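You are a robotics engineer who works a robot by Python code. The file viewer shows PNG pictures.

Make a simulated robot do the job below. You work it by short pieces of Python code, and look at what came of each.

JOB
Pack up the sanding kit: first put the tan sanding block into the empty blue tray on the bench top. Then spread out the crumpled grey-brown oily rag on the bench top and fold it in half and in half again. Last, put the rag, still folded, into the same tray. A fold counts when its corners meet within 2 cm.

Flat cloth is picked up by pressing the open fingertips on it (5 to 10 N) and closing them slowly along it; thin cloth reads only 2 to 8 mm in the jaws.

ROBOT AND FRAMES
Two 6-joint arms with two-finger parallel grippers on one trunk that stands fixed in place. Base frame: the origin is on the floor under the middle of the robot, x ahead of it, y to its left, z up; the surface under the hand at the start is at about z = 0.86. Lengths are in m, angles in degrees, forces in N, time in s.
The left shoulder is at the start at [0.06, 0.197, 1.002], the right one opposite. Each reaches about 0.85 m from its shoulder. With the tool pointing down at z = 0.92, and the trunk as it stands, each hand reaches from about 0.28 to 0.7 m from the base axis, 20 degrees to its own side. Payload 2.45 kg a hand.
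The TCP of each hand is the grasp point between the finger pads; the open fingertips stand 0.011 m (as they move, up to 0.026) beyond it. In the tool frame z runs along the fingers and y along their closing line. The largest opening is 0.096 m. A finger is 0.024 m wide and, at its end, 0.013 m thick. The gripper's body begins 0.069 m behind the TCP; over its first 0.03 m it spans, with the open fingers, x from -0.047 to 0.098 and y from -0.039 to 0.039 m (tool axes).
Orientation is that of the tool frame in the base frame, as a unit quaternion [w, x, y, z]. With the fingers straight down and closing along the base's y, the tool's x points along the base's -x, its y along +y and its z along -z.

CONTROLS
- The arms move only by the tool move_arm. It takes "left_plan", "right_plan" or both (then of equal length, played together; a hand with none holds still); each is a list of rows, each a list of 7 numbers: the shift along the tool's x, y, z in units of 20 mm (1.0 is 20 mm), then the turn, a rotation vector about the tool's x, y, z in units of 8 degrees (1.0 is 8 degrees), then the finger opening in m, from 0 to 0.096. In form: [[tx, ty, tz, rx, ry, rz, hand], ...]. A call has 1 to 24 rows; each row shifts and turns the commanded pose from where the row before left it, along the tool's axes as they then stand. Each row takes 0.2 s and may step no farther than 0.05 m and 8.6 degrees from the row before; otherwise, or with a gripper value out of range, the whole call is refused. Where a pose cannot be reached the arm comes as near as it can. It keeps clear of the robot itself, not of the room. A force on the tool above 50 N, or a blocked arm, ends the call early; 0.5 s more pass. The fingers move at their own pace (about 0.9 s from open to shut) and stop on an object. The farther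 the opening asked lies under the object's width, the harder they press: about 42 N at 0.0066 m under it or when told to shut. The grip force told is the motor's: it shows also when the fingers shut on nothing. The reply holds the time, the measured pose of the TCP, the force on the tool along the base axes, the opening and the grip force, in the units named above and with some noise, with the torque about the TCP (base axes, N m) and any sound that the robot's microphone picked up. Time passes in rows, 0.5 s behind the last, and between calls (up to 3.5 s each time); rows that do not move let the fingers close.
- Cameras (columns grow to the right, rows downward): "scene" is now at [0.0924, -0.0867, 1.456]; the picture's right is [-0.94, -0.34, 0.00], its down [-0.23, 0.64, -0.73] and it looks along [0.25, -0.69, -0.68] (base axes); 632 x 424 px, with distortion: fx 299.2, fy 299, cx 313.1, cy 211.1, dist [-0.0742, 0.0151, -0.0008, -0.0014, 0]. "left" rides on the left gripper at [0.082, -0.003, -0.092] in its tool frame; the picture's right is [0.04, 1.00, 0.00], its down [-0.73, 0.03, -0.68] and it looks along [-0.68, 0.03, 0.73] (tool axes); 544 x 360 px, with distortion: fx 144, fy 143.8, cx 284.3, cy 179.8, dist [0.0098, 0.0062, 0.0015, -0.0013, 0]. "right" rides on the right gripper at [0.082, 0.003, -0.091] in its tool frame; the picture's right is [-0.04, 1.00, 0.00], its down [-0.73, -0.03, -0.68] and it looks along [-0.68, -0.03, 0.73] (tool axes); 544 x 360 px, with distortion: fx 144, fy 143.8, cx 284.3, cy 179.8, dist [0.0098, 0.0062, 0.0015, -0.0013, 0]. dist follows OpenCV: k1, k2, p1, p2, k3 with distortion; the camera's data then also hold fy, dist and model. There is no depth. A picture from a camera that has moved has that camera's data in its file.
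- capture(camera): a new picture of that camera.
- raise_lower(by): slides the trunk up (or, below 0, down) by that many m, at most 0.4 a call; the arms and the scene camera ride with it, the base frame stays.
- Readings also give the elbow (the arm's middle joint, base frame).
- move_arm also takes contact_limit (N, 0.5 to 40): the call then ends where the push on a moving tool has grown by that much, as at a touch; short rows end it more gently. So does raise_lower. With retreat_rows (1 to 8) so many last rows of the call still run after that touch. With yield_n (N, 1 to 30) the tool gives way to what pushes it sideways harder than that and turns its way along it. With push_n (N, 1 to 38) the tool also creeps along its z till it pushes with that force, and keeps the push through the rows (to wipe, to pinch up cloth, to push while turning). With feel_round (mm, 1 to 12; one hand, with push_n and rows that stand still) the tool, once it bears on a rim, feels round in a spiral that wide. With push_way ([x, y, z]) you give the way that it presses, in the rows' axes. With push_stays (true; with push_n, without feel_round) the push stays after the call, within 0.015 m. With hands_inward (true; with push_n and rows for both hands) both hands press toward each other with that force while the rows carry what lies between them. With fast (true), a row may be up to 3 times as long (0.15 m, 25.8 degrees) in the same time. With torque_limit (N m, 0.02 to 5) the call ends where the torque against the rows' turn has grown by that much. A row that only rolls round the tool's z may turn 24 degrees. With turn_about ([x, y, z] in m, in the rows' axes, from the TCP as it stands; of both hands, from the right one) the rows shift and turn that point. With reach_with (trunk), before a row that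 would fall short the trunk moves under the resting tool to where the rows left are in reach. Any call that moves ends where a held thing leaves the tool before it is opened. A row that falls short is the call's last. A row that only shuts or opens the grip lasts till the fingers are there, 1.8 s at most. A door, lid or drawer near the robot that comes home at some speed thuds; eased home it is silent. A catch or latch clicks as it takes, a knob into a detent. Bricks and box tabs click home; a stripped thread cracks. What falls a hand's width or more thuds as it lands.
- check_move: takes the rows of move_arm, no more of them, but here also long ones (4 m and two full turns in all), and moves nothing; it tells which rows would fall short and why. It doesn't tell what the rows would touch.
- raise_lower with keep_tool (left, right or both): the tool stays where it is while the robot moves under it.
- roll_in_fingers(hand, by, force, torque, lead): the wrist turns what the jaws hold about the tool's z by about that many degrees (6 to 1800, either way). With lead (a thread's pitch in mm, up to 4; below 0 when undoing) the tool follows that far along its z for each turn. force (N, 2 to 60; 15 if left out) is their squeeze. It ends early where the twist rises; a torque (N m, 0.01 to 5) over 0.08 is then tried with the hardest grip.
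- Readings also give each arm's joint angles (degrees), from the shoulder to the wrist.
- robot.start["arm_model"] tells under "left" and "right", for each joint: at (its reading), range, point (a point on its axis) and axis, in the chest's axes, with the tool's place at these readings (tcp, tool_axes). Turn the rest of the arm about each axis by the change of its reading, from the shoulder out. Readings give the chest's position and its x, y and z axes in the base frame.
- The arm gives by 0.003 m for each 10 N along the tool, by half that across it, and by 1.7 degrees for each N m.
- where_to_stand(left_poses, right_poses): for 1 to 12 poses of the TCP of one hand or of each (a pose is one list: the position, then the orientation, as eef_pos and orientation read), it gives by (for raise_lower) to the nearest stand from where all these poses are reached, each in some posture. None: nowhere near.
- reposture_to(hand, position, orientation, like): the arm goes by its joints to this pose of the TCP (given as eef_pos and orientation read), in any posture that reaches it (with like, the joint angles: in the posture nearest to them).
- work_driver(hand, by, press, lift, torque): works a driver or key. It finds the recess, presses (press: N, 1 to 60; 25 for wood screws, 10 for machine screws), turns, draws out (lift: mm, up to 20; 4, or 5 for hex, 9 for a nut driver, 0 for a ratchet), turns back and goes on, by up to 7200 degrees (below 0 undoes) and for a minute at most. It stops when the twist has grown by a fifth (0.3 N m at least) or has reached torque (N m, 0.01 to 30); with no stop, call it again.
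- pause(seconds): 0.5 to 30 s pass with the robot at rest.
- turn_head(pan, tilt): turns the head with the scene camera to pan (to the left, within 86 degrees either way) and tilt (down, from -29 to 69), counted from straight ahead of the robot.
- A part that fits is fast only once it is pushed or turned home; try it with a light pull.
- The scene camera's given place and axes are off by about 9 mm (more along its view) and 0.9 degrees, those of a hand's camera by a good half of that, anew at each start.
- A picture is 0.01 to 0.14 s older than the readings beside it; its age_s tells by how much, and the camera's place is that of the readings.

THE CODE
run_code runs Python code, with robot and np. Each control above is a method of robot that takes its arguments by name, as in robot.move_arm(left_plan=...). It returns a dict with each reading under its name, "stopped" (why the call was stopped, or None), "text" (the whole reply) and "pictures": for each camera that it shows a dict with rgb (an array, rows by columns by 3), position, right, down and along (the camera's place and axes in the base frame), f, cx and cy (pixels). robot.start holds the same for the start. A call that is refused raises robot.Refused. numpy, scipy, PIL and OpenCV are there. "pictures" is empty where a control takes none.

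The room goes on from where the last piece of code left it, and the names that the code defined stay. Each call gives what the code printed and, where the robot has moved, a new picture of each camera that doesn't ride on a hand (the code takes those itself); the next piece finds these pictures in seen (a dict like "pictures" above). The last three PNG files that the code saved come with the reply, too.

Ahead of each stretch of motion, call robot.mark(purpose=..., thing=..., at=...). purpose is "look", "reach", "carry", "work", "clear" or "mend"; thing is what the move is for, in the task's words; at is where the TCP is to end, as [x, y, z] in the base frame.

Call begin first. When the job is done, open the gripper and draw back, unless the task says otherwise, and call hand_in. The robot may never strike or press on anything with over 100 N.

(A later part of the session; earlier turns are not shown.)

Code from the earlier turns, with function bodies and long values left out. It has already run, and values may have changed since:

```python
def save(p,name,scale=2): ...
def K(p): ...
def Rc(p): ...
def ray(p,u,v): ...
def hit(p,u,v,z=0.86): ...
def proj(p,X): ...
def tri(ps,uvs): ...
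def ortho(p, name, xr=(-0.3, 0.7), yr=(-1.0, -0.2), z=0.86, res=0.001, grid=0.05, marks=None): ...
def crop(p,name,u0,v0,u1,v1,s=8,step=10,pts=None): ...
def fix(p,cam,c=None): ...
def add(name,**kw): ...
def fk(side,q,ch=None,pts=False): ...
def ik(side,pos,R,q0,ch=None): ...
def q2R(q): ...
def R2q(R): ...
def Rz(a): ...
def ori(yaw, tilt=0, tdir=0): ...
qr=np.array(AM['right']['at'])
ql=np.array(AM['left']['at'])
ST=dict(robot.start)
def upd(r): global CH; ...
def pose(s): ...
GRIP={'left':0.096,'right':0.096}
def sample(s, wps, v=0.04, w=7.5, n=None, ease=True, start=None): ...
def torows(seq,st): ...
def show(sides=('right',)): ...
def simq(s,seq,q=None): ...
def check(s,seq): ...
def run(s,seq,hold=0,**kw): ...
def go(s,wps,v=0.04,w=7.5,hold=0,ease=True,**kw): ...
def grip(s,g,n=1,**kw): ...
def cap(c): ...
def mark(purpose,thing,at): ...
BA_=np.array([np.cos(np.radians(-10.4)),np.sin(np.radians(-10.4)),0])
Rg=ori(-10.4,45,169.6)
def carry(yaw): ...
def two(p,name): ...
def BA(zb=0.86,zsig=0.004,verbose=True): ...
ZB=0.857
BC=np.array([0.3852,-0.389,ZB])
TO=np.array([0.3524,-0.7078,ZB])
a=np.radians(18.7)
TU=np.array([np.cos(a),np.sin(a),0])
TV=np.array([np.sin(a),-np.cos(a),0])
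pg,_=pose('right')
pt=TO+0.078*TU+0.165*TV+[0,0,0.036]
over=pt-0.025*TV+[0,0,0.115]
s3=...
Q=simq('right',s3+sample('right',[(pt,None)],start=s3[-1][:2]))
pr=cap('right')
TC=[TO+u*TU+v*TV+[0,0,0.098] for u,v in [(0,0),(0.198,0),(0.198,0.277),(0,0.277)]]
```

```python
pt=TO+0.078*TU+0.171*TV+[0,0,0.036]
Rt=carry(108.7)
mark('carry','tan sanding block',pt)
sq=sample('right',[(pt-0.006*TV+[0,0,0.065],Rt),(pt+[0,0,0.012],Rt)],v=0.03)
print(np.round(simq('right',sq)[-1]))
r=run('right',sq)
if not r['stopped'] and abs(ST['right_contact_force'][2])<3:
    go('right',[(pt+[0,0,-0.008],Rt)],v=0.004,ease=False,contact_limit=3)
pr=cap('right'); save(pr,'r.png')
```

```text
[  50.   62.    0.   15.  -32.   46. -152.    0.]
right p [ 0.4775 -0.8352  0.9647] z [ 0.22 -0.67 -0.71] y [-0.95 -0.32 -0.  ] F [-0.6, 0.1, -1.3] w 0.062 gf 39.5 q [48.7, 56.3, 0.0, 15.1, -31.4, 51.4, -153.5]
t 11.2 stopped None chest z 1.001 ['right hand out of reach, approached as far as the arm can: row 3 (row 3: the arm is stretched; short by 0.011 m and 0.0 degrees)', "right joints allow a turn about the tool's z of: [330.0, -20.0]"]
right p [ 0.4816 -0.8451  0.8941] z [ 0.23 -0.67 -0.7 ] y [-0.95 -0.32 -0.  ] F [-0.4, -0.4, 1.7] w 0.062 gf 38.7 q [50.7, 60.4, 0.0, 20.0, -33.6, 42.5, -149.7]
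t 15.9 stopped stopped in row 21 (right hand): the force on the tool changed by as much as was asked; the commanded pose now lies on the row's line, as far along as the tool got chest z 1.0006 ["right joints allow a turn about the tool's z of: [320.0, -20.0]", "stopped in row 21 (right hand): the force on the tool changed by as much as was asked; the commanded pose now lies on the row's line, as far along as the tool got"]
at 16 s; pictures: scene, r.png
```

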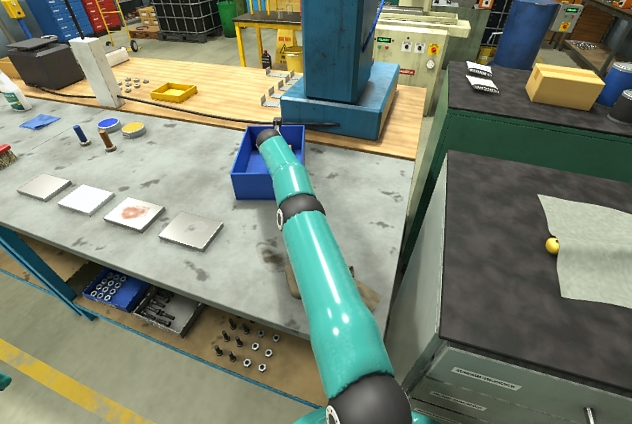

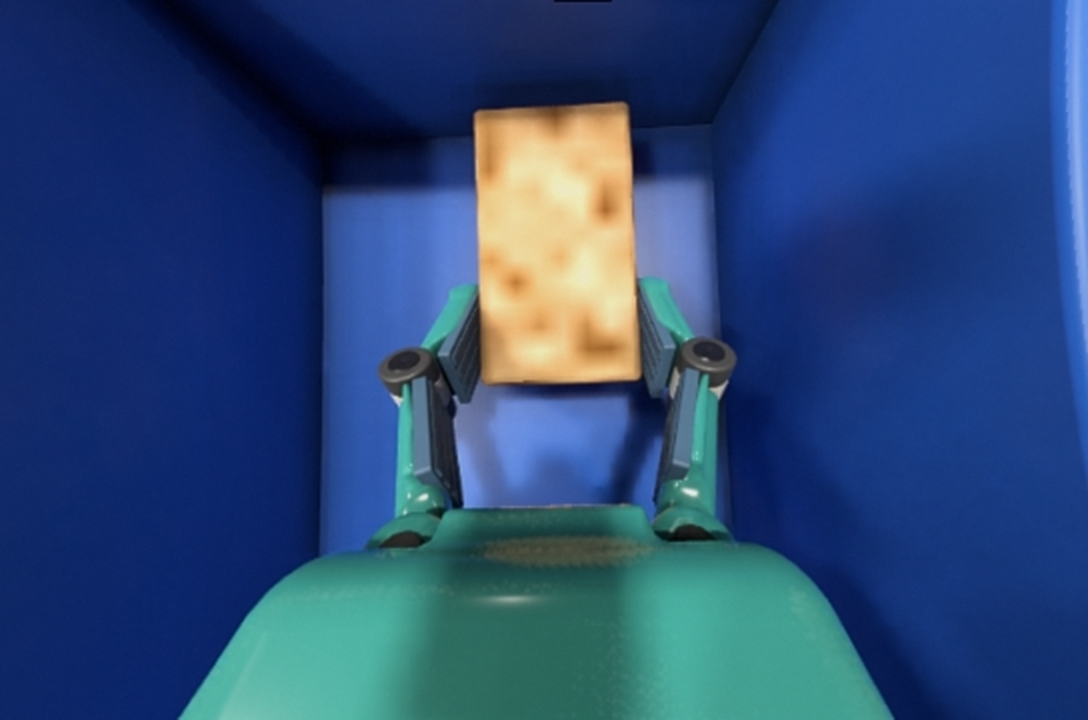

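```python
def run(s,seq,hold=0,**kw):
    rows=torows(seq,pose(s)); rows+= [[0,0,0,0,0,0,rows[-1][6]]]*hold
    k=int(np.ceil(len(rows)/24)); m=int(np.ceil(len(rows)/k))
    for i in range(0,len(rows),m):
        r=upd(robot.move_arm(**{s+'_plan':rows[i:i+m]},**kw)); GRIP[s]=rows[i:i+m][-1][6]
        r['bad']=bool(r['stopped']) or 'out of reach' in r['text']
        if r['bad']: break
    show((s,)); return r
def reach_ok(s,seq):
    rows=torows(seq,pose(s))
    if len(rows)>24:
        idx=np.unique(np.round(np.linspace(0,len(seq)-1,24)).astype(int)); rows=torows([seq[i] for i in idx],pose(s))
    t=robot.check_move(**{s+'_plan':rows})['text']; ok='every row is in reach' in t
    if not ok: print('CHECK',t)
    return ok
p0,R0_=pose('right')
back=p0-0.10*TV+[0,0,0.125]
mark('clear','tan sanding block',back)
grip('right',0.08)
view=np.array([0.20,-0.455,1.05])
sq=sample('right',[(back,None,0.085),([0.36,-0.62,1.06],ori(100,24,285),0.096)],v=0.045)
if reach_ok('right',sq): run('right',sq)
pa=cap('right'); save(pa,'r.png')
```

```text
right p [ 0.481  -0.8434  0.8921] z [ 0.23 -0.67 -0.71] y [-0.95 -0.32 -0.  ] F [0.1, 0.4, 0.9] w 0.0799 gf 0.1 q [50.8, 59.1, 0.0, 22.9, -34.6, 41.2, -148.4]
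t 16.7 stopped None chest z 1.0007 ["right joints allow a turn about the tool's z of: [320.0, -20.0]"]
right p [ 0.3573 -0.6222  1.0598] z [ 0.11 -0.39 -0.91] y [-0.98 -0.18 -0.04] F [0.0, -0.3, 1.0] w 0.0958 gf 0.1 q [39.7, 5.8, 0.0, 85.0, -32.6, 57.9, -131.1]
t 19.0 stopped None chest z 1.0007 ["right joints allow a turn about the tool's z of: [300.0, -40.0]"]
at 19 s; pictures: scene, r.png
```

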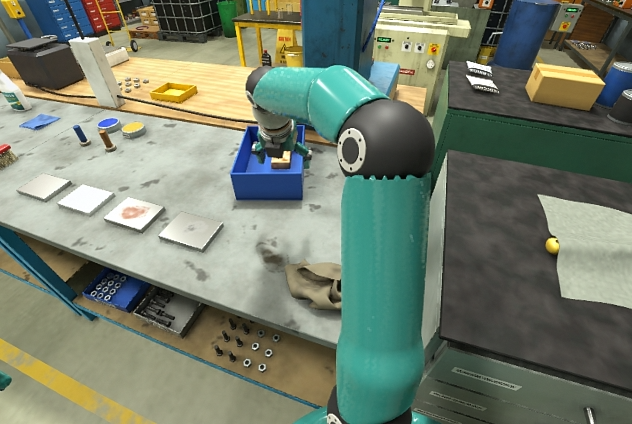

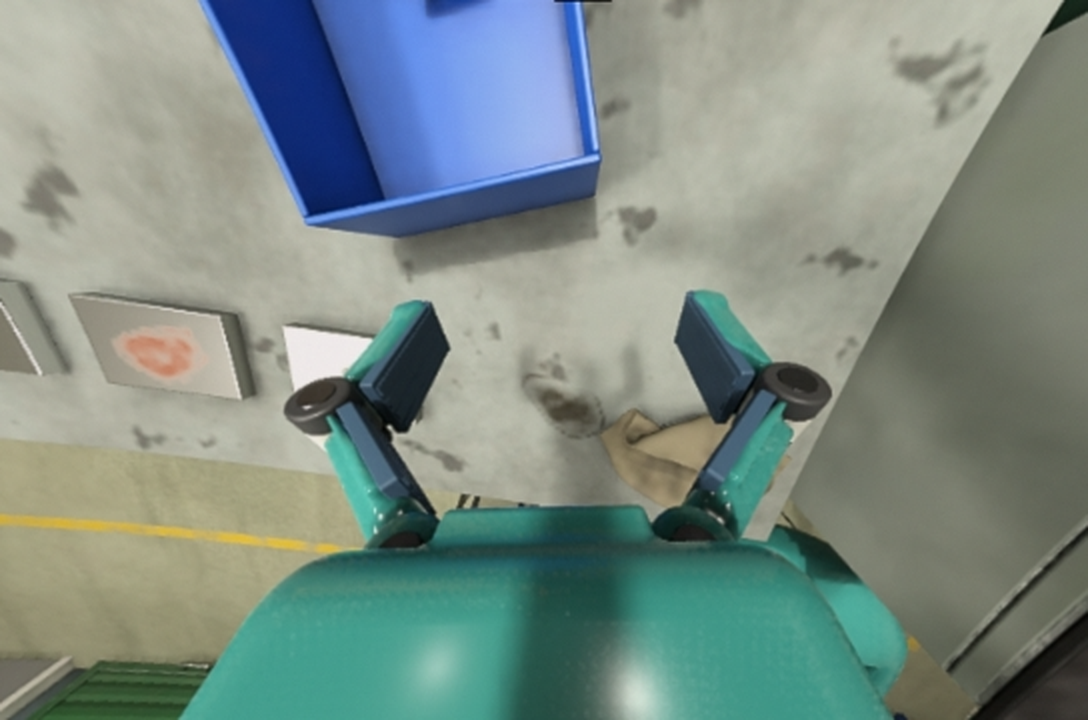

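```python
view=np.array([0.20,-0.455,1.03])
mark('reach','grey-brown oily rag',view)
sq=sample('right',[(view,ori(80,0,0),0.096)],v=0.04)
print(np.round(simq('right',sq)[-1]))
if reach_ok('right',sq): run('right',sq)
pb=cap('right'); save(pb,'r.png')
ortho(pb,'o_right.png',xr=(0.0,0.4),yr=(-0.6,-0.3),z=ZB+0.01,res=0.00035)
```

```text
[  48.  -19.    0.  117.  -14.   67. -124.    0.]
right p [ 0.1985 -0.4546  1.0325] z [-0.  0. -1.] y [-0.98  0.18  0.  ] F [0.5, 0.2, 1.2] w 0.0958 gf 0.0 q [47.7, -19.5, 0.0, 116.9, -14.5, 68.5, -124.0]
t 20.9 stopped None chest z 1.0007 ["right joints allow a turn about the tool's z of: [290.0, -40.0]"]
at 21 s; pictures: scene, r.png, o_right.png
```

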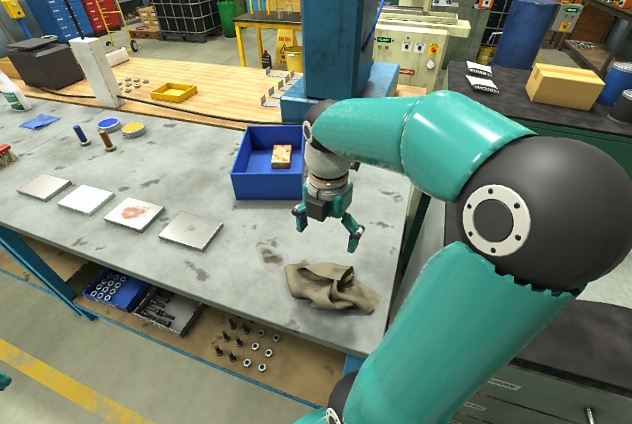

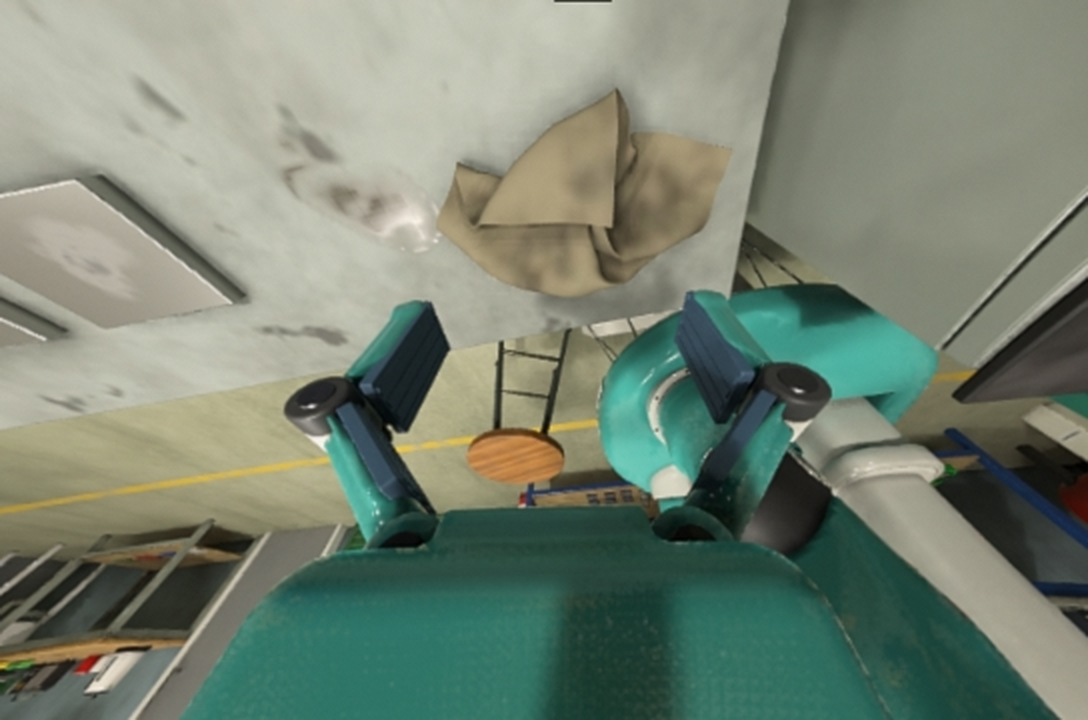

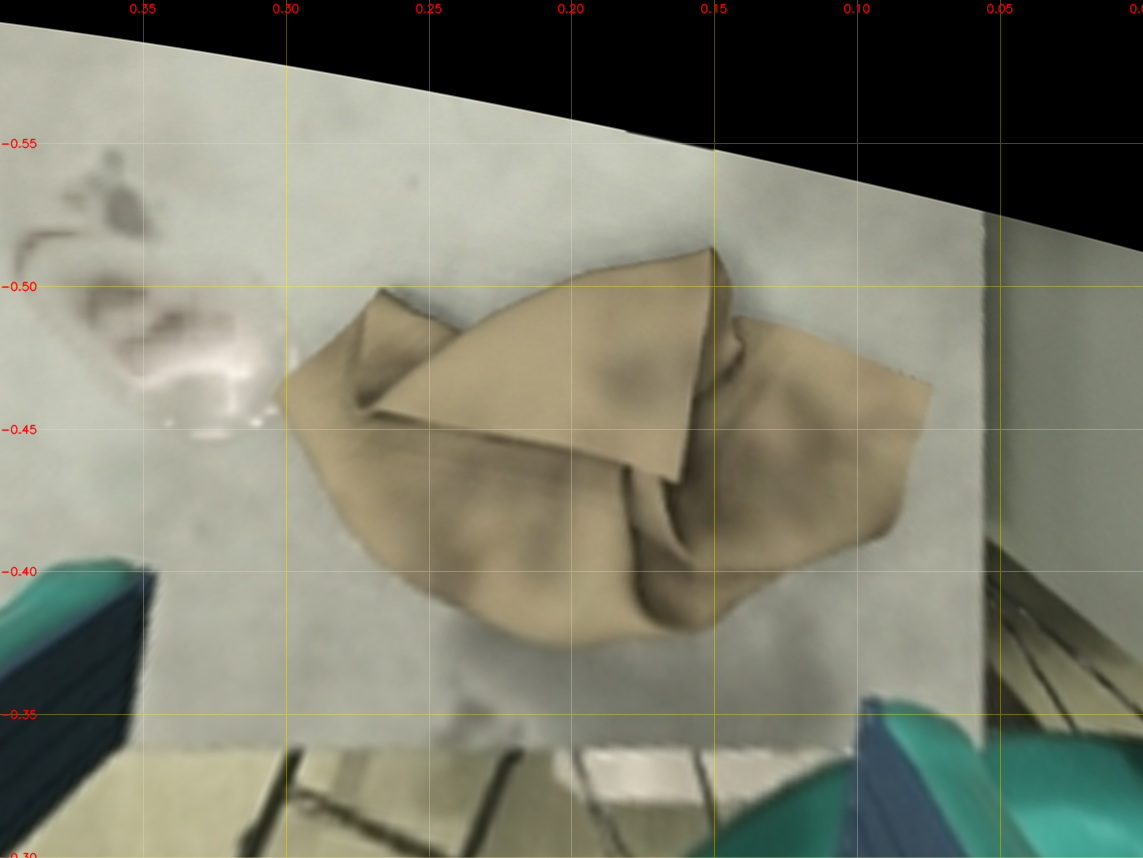

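```python
ps=cap('scene')
crop(ps,'a.png',275,245,390,325,s=10)
crop(pb,'b.png',205,30,380,165,s=7)
ortho(ps,'o_scene.png',xr=(0.0,0.4),yr=(-0.6,-0.3),z=ZB+0.01,res=0.00035)
```

```text
at 21 s; pictures: a.png, b.png, o_scene.png
```

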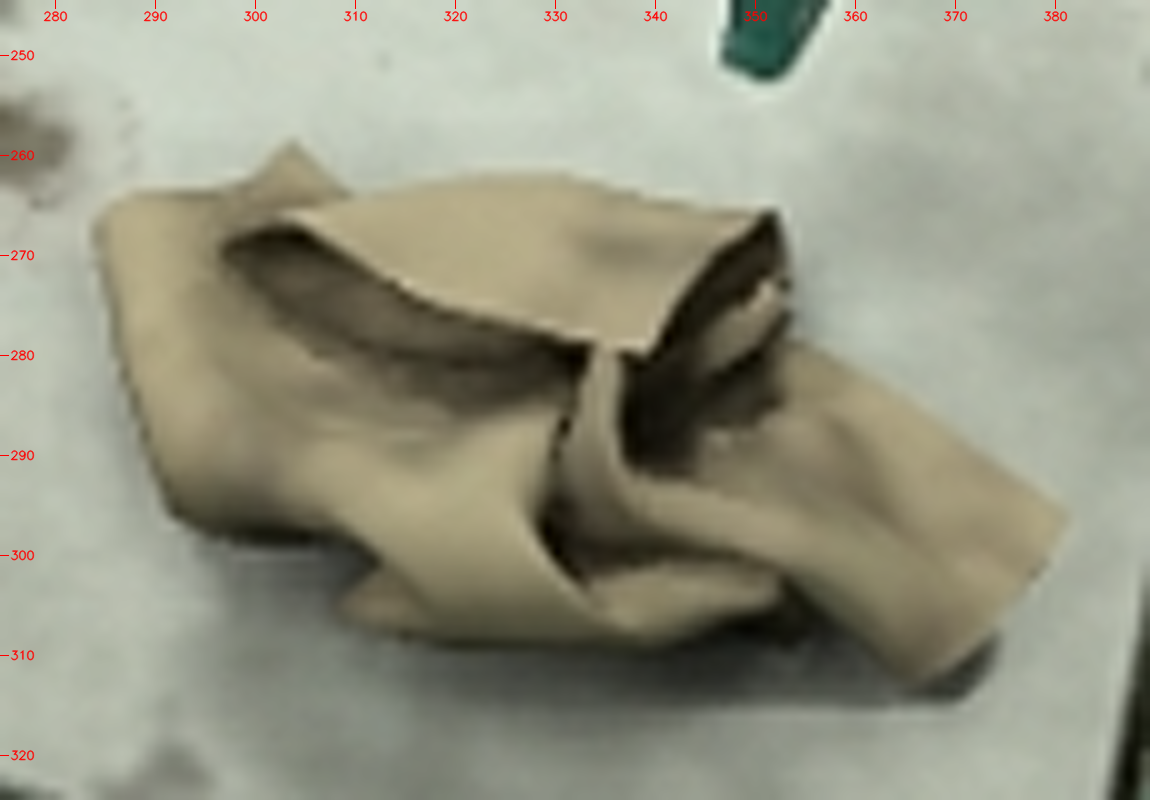

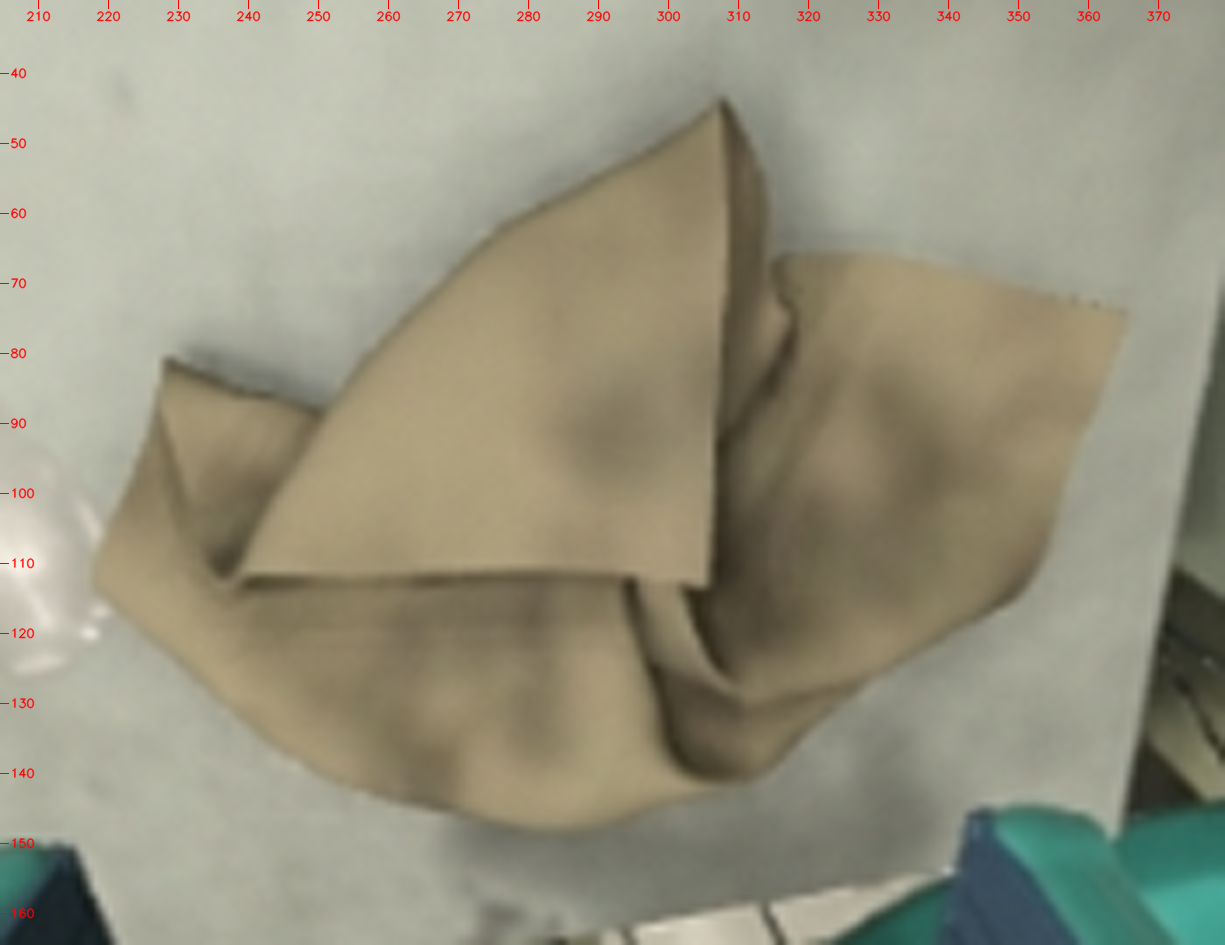

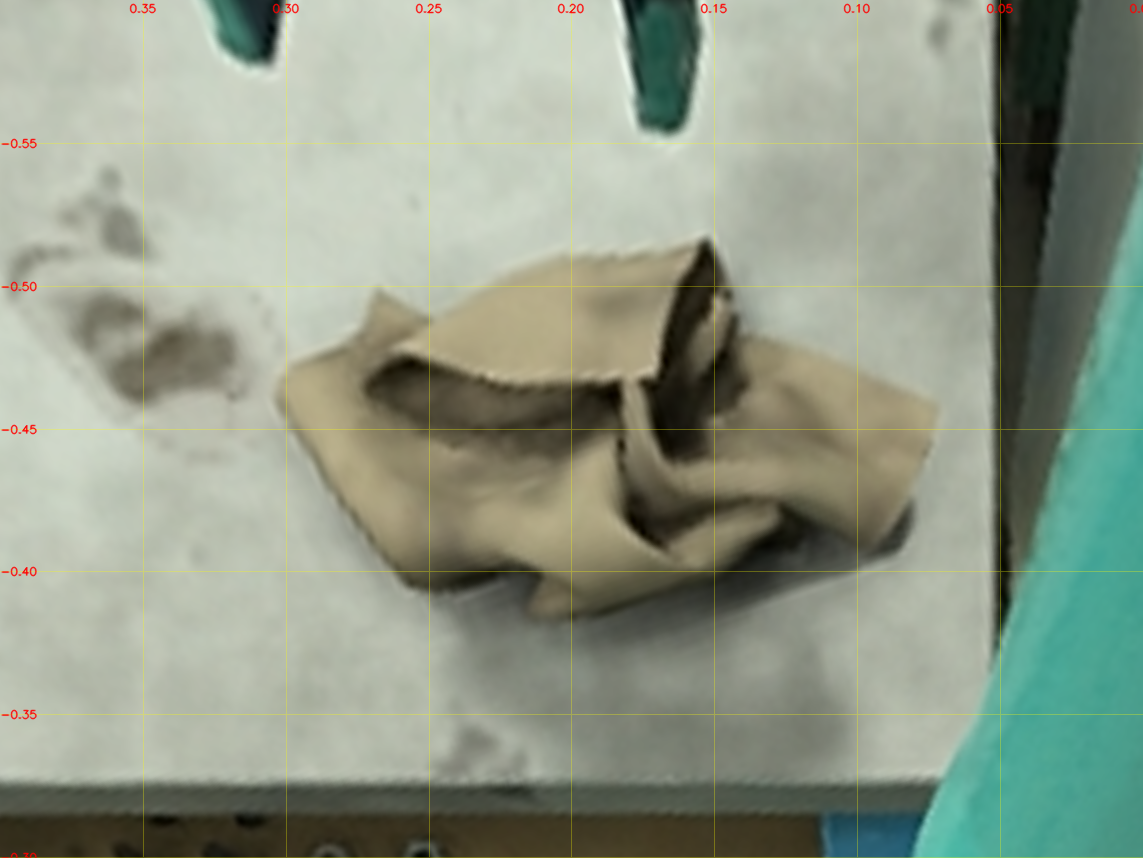

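```python
for n,a,b in [('A',(339.3,280),(306,113.3)),('B',(381.5,296),(365.8,74)),('foldAB',(352,265.5),(308,43.5)),('edge1',(303.7,258.7),(228,80.5)),('edge2',(296.5,269),(237,113)),('tipL',(284,267),(217.7,112)),('Bfold',(366.5,312.5),(351,113)),('s',(313,250.5),(222,42.5))]:
    X,e=tri([ps,pb],[a,b]); print(n,np.round(X,4),np.round(e,4))
print(robot.where_to_stand(left_poses=[[0.45,-0.37,0.89]+R2q(ori(-55,35,-55))])['text'])
for pos,yaw,tl in [([0.45,-0.37,0.89],-55,20),([0.45,-0.37,0.89],-55,35),([0.3,-0.37,0.89],-67,20),([0.3,-0.37,0.89],-67,0),([0.2,-0.37,0.89],-76,10),([0.35,-0.5,0.89],-67,45),([0.25,-0.5,0.89],-75,45),([0.3,-0.55,0.89],-72,60),([0.4,-0.4,1.1],-60,60)]:
    q,e=ik('left',np.array(pos),ori(yaw,tl,yaw),ql); p_,R_,J=fk('left',q,pts=True); print(pos,yaw,tl,np.round(q),round(e,1),'elbow',np.round(J[3],2),'wrist',np.round(J[5],2), robot.where_to_stand(left_poses=[list(pos)+R2q(ori(yaw,tl,yaw))])['text'])
```

```text
A [ 0.1655 -0.4441  0.9044] [0.0001 0.0001]
B [ 0.0708 -0.4636  0.859 ] [0.0005 0.0005]
foldAB [ 0.1518 -0.5137  0.8715] [0.0006 0.0006]
edge1 [ 0.2679 -0.4995  0.8654] [0.0006 0.0006]
edge2 [ 0.2701 -0.4583  0.877 ] [0.0003 0.0003]
tipL [ 0.3049 -0.463   0.8631] [0.0001 0.0001]
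Bfold [ 0.091  -0.413   0.8636] [0.0036 0.0036]
s [ 0.2581 -0.5374  0.8568] [0.0002 0.0002]
by: None
[0.45, -0.37, 0.89] -55 20 [-56.  85.   0.  27. -12.  65.   4.] 0.0 elbow [ 0.25 -0.07  1.09] wrist [ 0.41 -0.31  1.1 ] by: None
[0.45, -0.37, 0.89] -55 35 [-55.  70.   0.  64. -22.  29.  14.] 0.0 elbow [ 0.25 -0.03  1.17] wrist [ 0.38 -0.27  1.07] by: None
[0.3, -0.37, 0.89] -67 20 [-67.  66.   0.  70. -11.  42.   7.] 0.0 elbow [ 0.18 -0.05  1.2 ] wrist [ 0.27 -0.3   1.1 ] by: None
[0.3, -0.37, 0.89] -67 0 [-67.  92.   0.  13.  -8.  93.   1.] 0.5 elbow [ 0.19 -0.11  1.06] wrist [ 0.3  -0.37  1.11] by: None
[0.2, -0.37, 0.89] -76 10 [-76.  68.   0.  68.  -6.  55.   4.] 0.0 elbow [ 0.14 -0.07  1.2 ] wrist [ 0.19 -0.33  1.11] by: None
[0.35, -0.5, 0.89] -67 45 [-67.  83.   0.  45. -15.  25.   9.] 0.0 elbow [ 0.19 -0.09  1.11] wrist [ 0.29 -0.36  1.05] by: None
[0.25, -0.5, 0.89] -75 45 [-74.  76.   0.  63. -14.  16.  10.] 0.0 elbow [ 0.15 -0.09  1.16] wrist [ 0.21 -0.35  1.05] by: None
[0.3, -0.55, 0.89] -72 60 [ -71.   86.    0.   50.  129.   -4. -135.] 0.0 elbow [ 0.17 -0.11  1.1 ] wrist [ 0.24 -0.37  1.  ] by: None
[0.4, -0.4, 1.1] -60 60 [-63.  51.   0.  75. -35.  14.  28.] 0.0 elbow [0.19 0.02 1.26] wrist [ 0.3  -0.23  1.21] by: None
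at 21 s; pictures: scene
```

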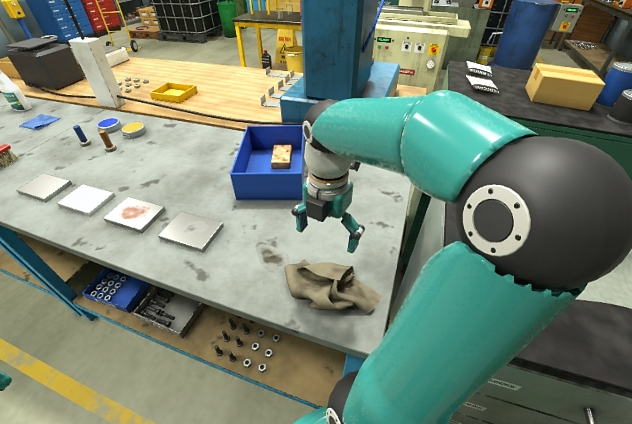

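```python
def chk1(s,pos,R):
    rows=torows([(np.array(pos,float),R,0.09)],pose(s)); return robot.check_move(**{s+'_plan':rows})['text']
for pos,yaw,tl in [([0.45,-0.37,0.89],-55,35),([0.42,-0.36,0.89],-57,50),([0.4,-0.4,1.1],-60,60),([0.45,-0.3,1.1],-60,60),([0.45,-0.2,1.1],-60,60),([0.45,-0.15,1.1],-40,0),([0.45,-0.25,1.0],-70,60),([0.4,-0.35,1.0],-90,90),([0.4,-0.35,0.9],-90,70)]:
    print(pos,yaw,tl,chk1('left',pos,ori(yaw,tl,yaw)))
```

```text
[0.45, -0.37, 0.89] -55 35 left hand would fall short: row 1 (row 1: the arm would meet the robot's body; short by 0.304 m and 45.0 degrees; no clear posture reaches the last pose from here; with reach_with the robot looks for a place from which the rows are in reach)
[0.42, -0.36, 0.89] -57 50 left hand would fall short: row 1 (row 1: the arm would meet the robot's body; short by 0.258 m and 44.0 degrees; no clear posture reaches the last pose from here; with reach_with the robot looks for a place from which the rows are in reach)
[0.4, -0.4, 1.1] -60 60 left hand would fall short: row 1 (row 1: the arm would meet the robot's body; short by 0.235 m and 49.0 degrees; no clear posture reaches the last pose from here; with reach_with the robot looks for a place from which the rows are in reach)
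[0.45, -0.3, 1.1] -60 60 left hand would fall short: row 1 (row 1: the arm would meet the robot's body; short by 0.065 m and 19.0 degrees; no clear posture reaches the last pose from here; it does with the tool turned by [-24.0, -1.0, -18.0] degrees about the base axes; with reach_with the robot looks for a place from which the rows are in reach)
[0.45, -0.2, 1.1] -60 60 every row is in reach
[0.45, -0.15, 1.1] -40 0 left hand would fall short: row 1 (row 1: the arm would meet the robot's body; short by 0.078 m and 21.0 degrees; no clear posture reaches the last pose from here; it does with the tool turned by [-19.0, -23.0, 0.0] degrees about the base axes; with reach_with the robot looks for a place from which the rows are in reach)
[0.45, -0.25, 1.0] -70 60 every row is in reach
[0.4, -0.35, 1.0] -90 90 left hand would fall short: row 1 (row 1: the arm would meet the robot's body; short by 0.071 m and 23.0 degrees; no clear posture reaches the last pose from here; with reach_with the robot looks for a place from which the rows are in reach)
[0.4, -0.35, 0.9] -90 70 left hand would fall short: row 1 (row 1: the arm would meet the robot's body; short by 0.125 m and 33.0 degrees; no clear posture reaches the last pose from here; with reach_with the robot looks for a place from which the rows are in reach)
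at 21 s; pictures: scene
```

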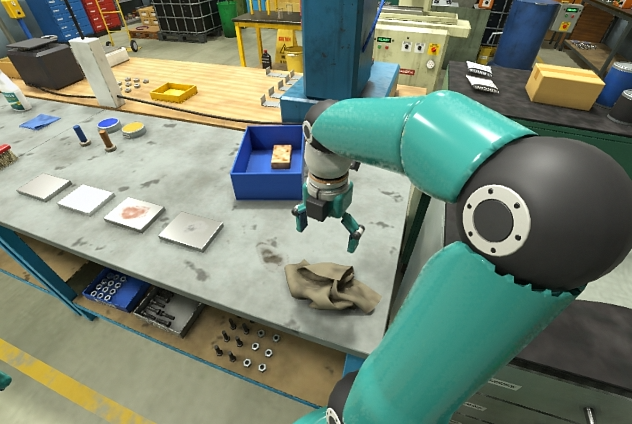

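```python
import time,shutil,os
print(os.cpu_count(), shutil.which('gcc'), shutil.which('cc'))
B=np.array([0.0708,-0.4636,ZB]); h=np.radians(0); d=np.array([np.cos(h),np.sin(h),0])
pB=B+0.034*d+[0,0.002,0.033]; RB=ori(-90)
sq=sample('right',[(pB+[0.01,0,0.055],ori(-70),0.05),(pB+[0,0,0.02],RB,0.042)],w=8.3)
Q=simq('right',sq); print(len(sq)); print(np.round(Q[::3])); print(reach_ok('right',sq))
for top,tl in [([0.36,-0.45,1.27],30),([0.36,-0.45,1.27],45),([0.3,-0.5,1.27],45),([0.4,-0.4,1.3],45)]:
    hd=np.degrees(np.arctan2(top[1]+0.197,top[0]-0.06))
    q,e=ik('right',np.array(top),ori(hd,tl,hd),qr); print(top,tl,np.round(q),round(e,1),np.round(fk('right',q,pts=True)[2][[3,5]],2).tolist())
```

```text
2 None None
22
[[  49.  -20.    0.  117.  -14.   68. -120.    0.]
 [  53.  -21.    0.  119.  -13.   67. -100.    0.]
 [  57.  -22.    0.  121.  -12.   65.  -79.    0.]
 [  61.  -22.    0.  124.  -11.   61.  -59.    0.]
 [  66.  -22.    0.  127.  -10.   57.  -38.    0.]
 [  70.  -21.    0.  130.   -8.   52.  -18.    0.]
 [  75.  -19.    0.  133.   -7.   46.    3.    0.]
 [  78.  -15.    0.  137.   -7.   39.   17.    0.]]
True
[0.36, -0.45, 1.27] 30 [  3. -10.   0.  74. -35.  86.  25.] 0.0 [[0.04, -0.31, 1.32], [0.28, -0.38, 1.46]]
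[0.36, -0.45, 1.27] 45 [ -1. -20.   0.  91. -46.  70.  35.] 0.0 [[-0.02, -0.31, 1.31], [0.24, -0.35, 1.43]]
[0.3, -0.5, 1.27] 45 [  9. -24.   0.  92. -46.  70.  36.] 0.0 [[-0.04, -0.29, 1.31], [0.2, -0.38, 1.43]]
[0.4, -0.4, 1.3] 45 [-11. -14.   0.  83. -46.  75.  32.] 0.0 [[0.02, -0.32, 1.31], [0.27, -0.32, 1.46]]
at 21 s; pictures: scene
```

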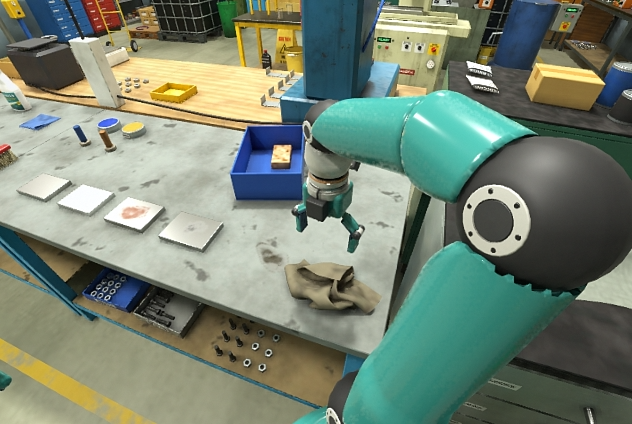

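```python
mark('reach','grey-brown oily rag',pB)
run('right',sq)
pc=cap('right'); save(pc,'r.png')
ortho(pc,'o_right.png',xr=(0.02,0.25),yr=(-0.56,-0.36),z=ZB+0.003,res=0.00025,grid=0.02,marks=[pB+[0.021,0,0],pB-[0.021,0,0],pB+[0.034,0,0],pB-[0.034,0,0]])
```

```text
right p [ 0.1068 -0.4621  0.9088] z [-0.  0. -1.] y [ 1.  0. -0.] F [0.4, 0.4, 1.1] w 0.0419 gf 0.0 q [77.2, -14.8, 0.0, 136.5, -6.8, 39.2, 17.2]
t 25.6 stopped None chest z 1.0007 ["right joints allow a turn about the tool's z of: [150.0, -190.0]"]
at 26 s; pictures: scene, r.png, o_right.png
```

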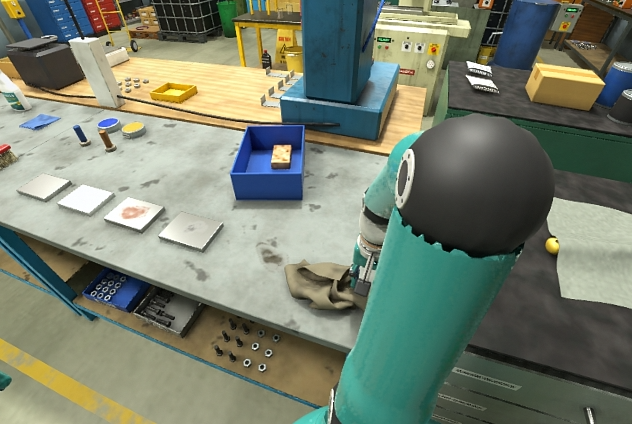

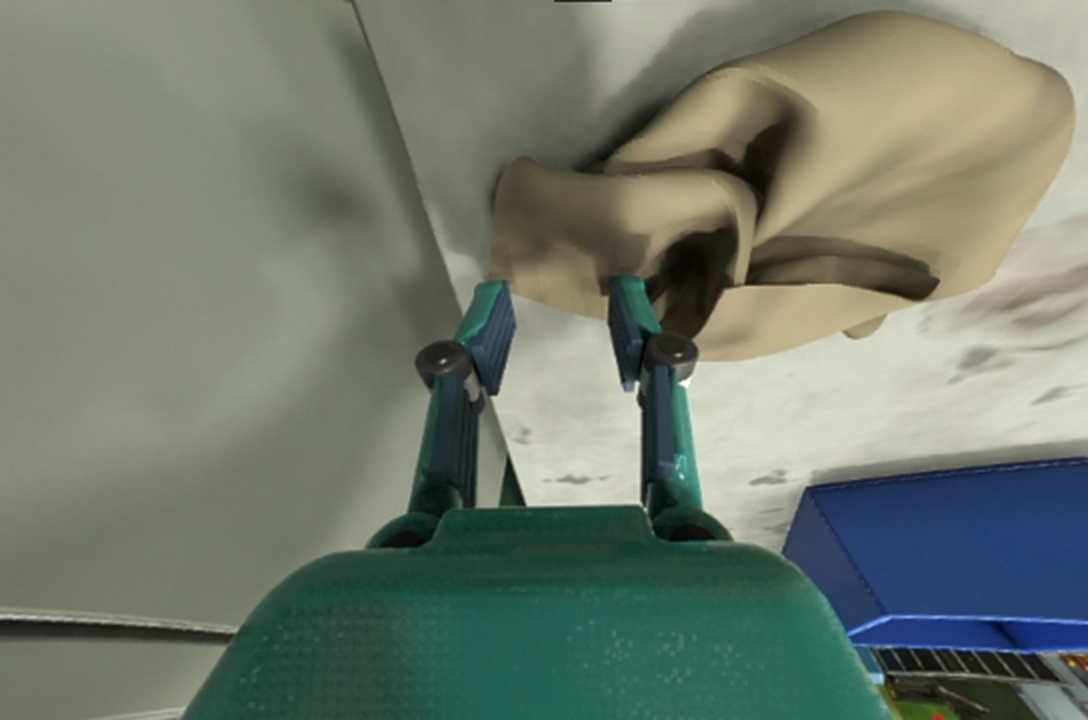

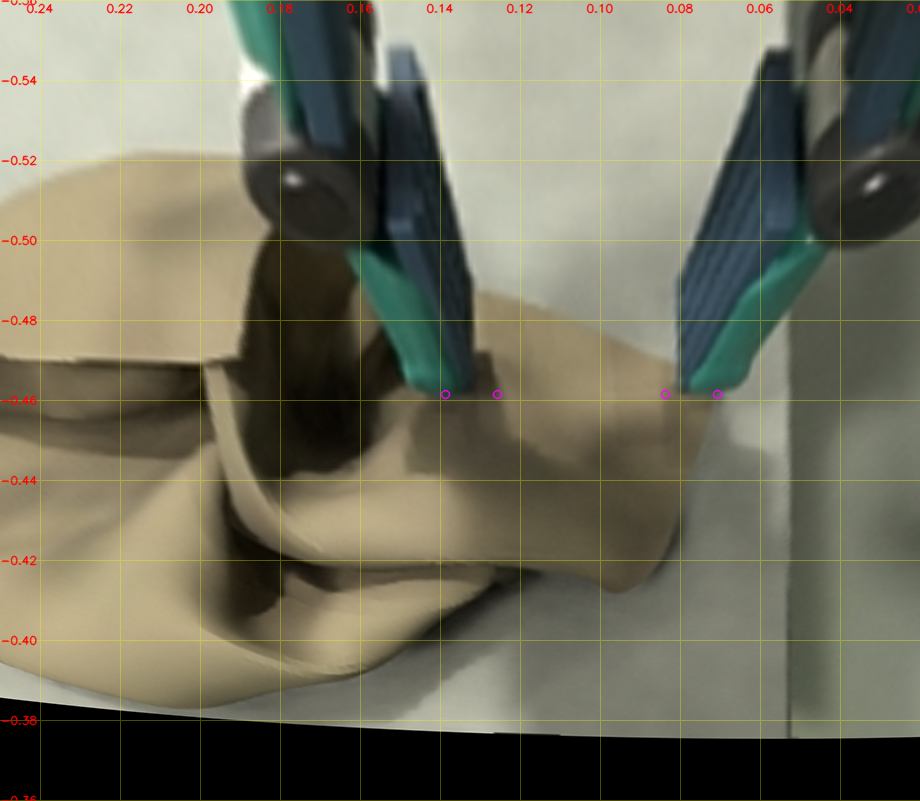

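```python
pB=np.array([0.1055,-0.4625,0.888])
mark('reach','grey-brown oily rag',pB-[0,0,0.005])
go('right',[(pB,RB)],v=0.012,ease=False)
r=upd(robot.move_arm(right_plan=[[0,0,0,0,0,0,0.042]]*3,push_n=7)); show()
pc=cap('right'); save(pc,'r.png')
```

```text
right p [ 0.1058 -0.4627  0.8897] z [ 0. -0. -1.] y [1.   0.01 0.  ] F [-0.2, 0.0, 3.3] w 0.0419 gf 0.1 q [77.9, -12.1, 0.0, 138.6, -7.0, 33.8, 17.1]
t 26.4 stopped None chest z 1.0008 ["right joints allow a turn about the tool's z of: [150.0, -190.0]"]
right p [ 0.1071 -0.4618  0.8873] z [ 0.01 -0.   -1.  ] y [1.   0.   0.01] F [0.2, 1.0, 6.4] w 0.0426 gf 0.8 q [78.1, -11.9, 0.0, 138.6, -6.5, 33.6, 16.4]
t 27.2 stopped None chest z 1.0008 ["right joints allow a turn about the tool's z of: [150.0, -190.0]"]
at 27 s; pictures: scene, r.png
```

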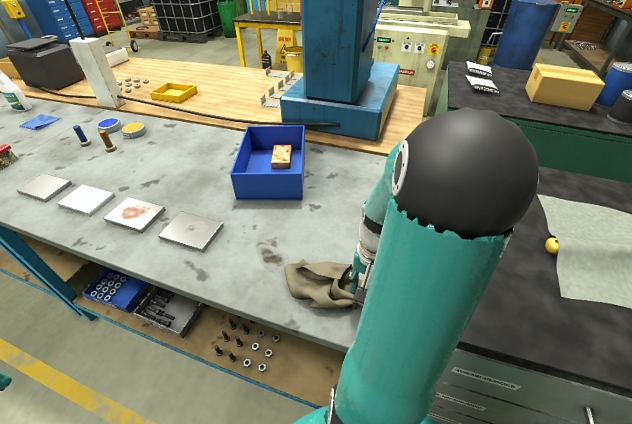

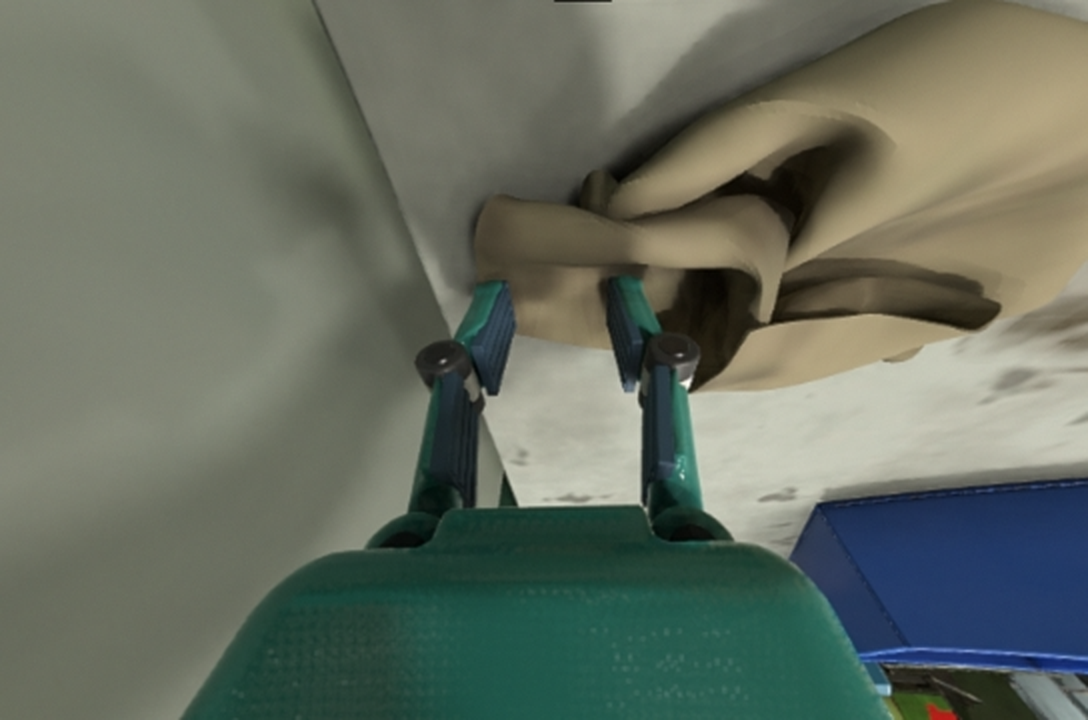

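```python
print(ST['text'])
crop(pc,'b.png',220,80,400,220,s=7)
p_,R_=pose('right')
for uv,sg in [((255.5,141),-1),((258,160),-1),((305,138.5),1),((304.5,158),1)]:
    d=R_.T@ray(pc,*uv); o=R_.T@(pc['position']-p_); t=(sg*(0.0426/2+0.0004)-o[1])/d[1]; print(np.round(o+t*d,4))
for z in (0.022,0.024,0.026):
    print(z,np.round(proj(pc,[p_+R_@np.array([sx*0.0115,sy*0.0217,z]) for sx,sy in [(1,-1),(-1,-1),(1,1),(-1,1)]]),1).tolist())
```

```text
time_s: 27.2
left_eef_pos: [0.4388, -0.0065, 1.1344]
left_orientation: [0.0, 0.0, 1.0, 0.0]
left_contact_force: [0.1, 0.8, 0.3]
left_mean force: [0.14, -0.23, -0.36]
left_ft_torque: [0.01, 0.0, 0.01]
left_gripper_width: 0.0959
left_grip_force: 0.0
left_joint angles: [-39.6, 31.2, 0.0, 66.7, -15.3, 95.1, 40.0]
left_elbow: [0.217, 0.1668, 1.2968]
right_eef_pos: [0.1071, -0.4618, 0.8873]
right_orientation: [0.004, 0.706, 0.709, 0.002]
right_contact_force: [0.2, 1.0, 6.4]
right_mean force: [0.13, 0.43, 5.56]
right_ft_torque: [0.07, -0.17, 0.02]
right_gripper_width: 0.0426
right_grip_force: 0.8
right_joint angles: [78.1, -11.9, 0.0, 138.6, -6.5, 33.6, 16.4]
right_elbow: [0.0514, -0.2794, 1.3276]
right joints allow a turn about the tool's z of: [150.0, -190.0]
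trunk travel left (down, up): [-0.477, 0.113]
chest position: [0.0008, 0.0, 1.0008]
chest axes: [[1.0, 0.0, -0.0003], [0.0, 1.0, -0.0004], [0.0003, 0.0004, 1.0]]
head pan, tilt: [-69.9, 42.9]
[ 0.007  -0.0217  0.0308]
[-0.0101 -0.0217  0.0263]
[0.0075 0.0217 0.0309]
[-0.0096  0.0217  0.0261]
0.022 [[253.0, 141.0], [257.7, 163.9], [306.6, 139.0], [304.9, 162.3]]
0.024 [[253.4, 139.9], [257.9, 162.7], [306.3, 137.9], [304.6, 161.0]]
0.026 [[253.7, 138.7], [258.2, 161.4], [306.0, 136.7], [304.4, 159.8]]
at 27 s; pictures: b.png
```

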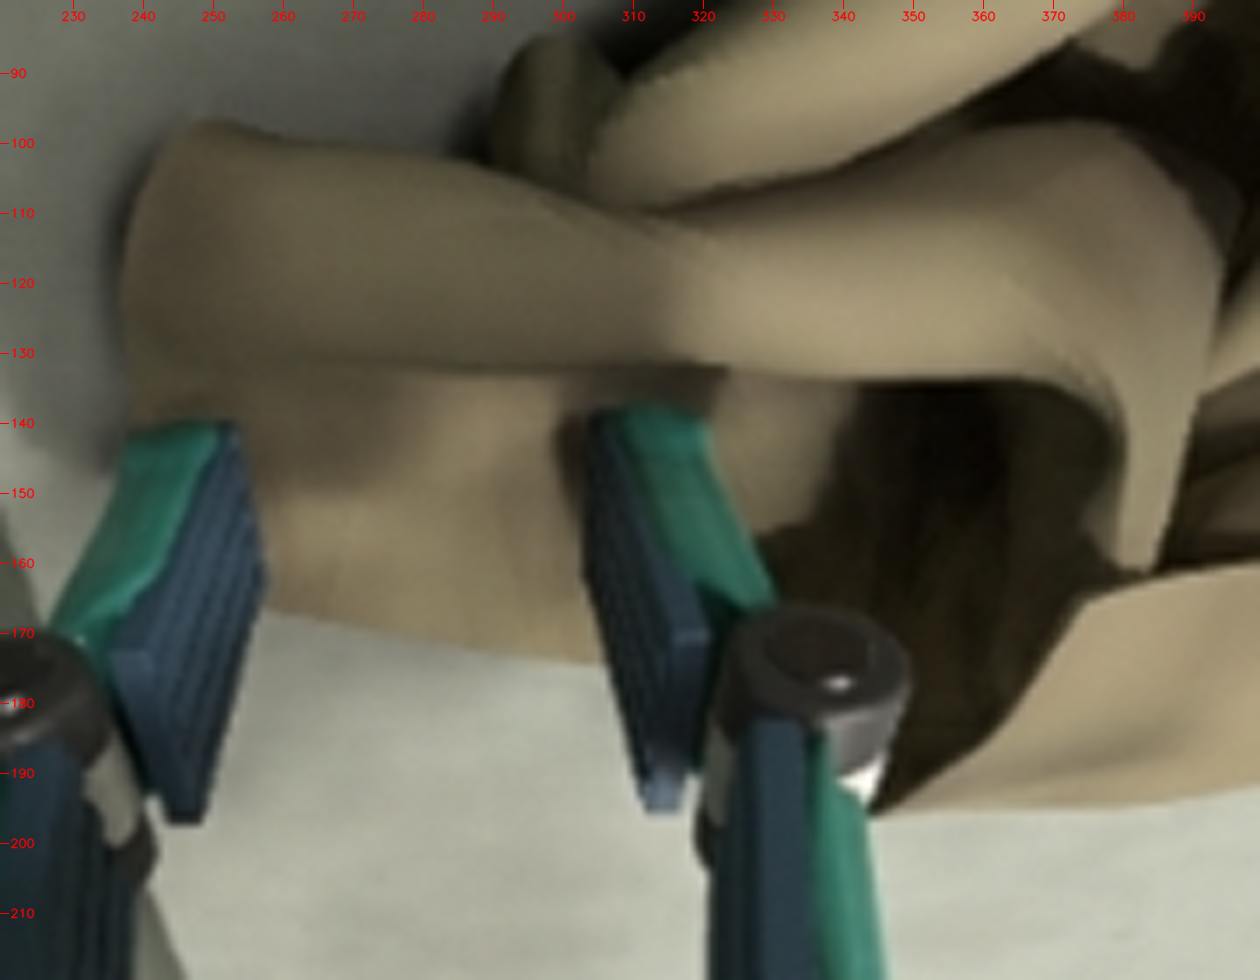

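```python
mark('work','grey-brown oily rag',pose('right')[0])
r=upd(robot.move_arm(right_plan=[[0,0,0.04,-0.25,0,0,0.042]]*2+[[0,0,0,0,0,0,0.042]]*2,push_n=8)); show(); print(ST['right_ft_torque'],ST.get('right_mean force'))
```

```text
right p [ 0.1061 -0.4622  0.8886] z [ 0.06 -0.   -1.  ] y [1.   0.   0.06] F [-1.0, 0.5, 8.4] w 0.0426 gf 0.5 q [81.6, -12.2, 0.0, 138.9, 1.5, 32.9, 6.5]
t 28.2 stopped None chest z 1.0007 ["right joints allow a turn about the tool's z of: [160.0, -170.0]"]
[0.0, 0.21, 0.01] [-1.39, 0.54, 9.13]
at 28 s; pictures: scene
```

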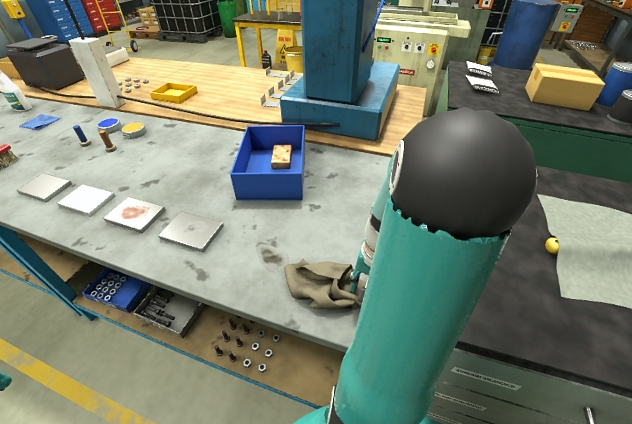

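```python
rows=[[0,0,0.03,0.3,0,0,0.042],[0,0,0,0,0,0,0.042]]+[[0,0,0,0,0,0,float(g)] for g in np.linspace(0.036,0,7)]
r=upd(robot.move_arm(right_plan=rows,push_n=7)); GRIP['right']=0; show(); print(ST['right_ft_torque'],ST.get('right_mean force'))
pc=cap('right'); save(pc,'r.png'); crop(pc,'b.png',220,80,400,220,s=7)
```

```text
right p [ 0.1065 -0.4629  0.8891] z [ 0.04 -0.01 -1.  ] y [ 1.   -0.    0.04] F [1.3, -0.8, 6.9] w 0.0027 gf 41.8 q [79.6, -12.4, 0.0, 138.9, -3.0, 33.0, 12.4]
t 36.8 stopped None chest z 1.0007 ["right joints allow a turn about the tool's z of: [160.0, -180.0]"]
[0.05, -0.06, -0.03] [1.09, -0.12, 7.37]
at 37 s; pictures: scene, r.png, b.png
```

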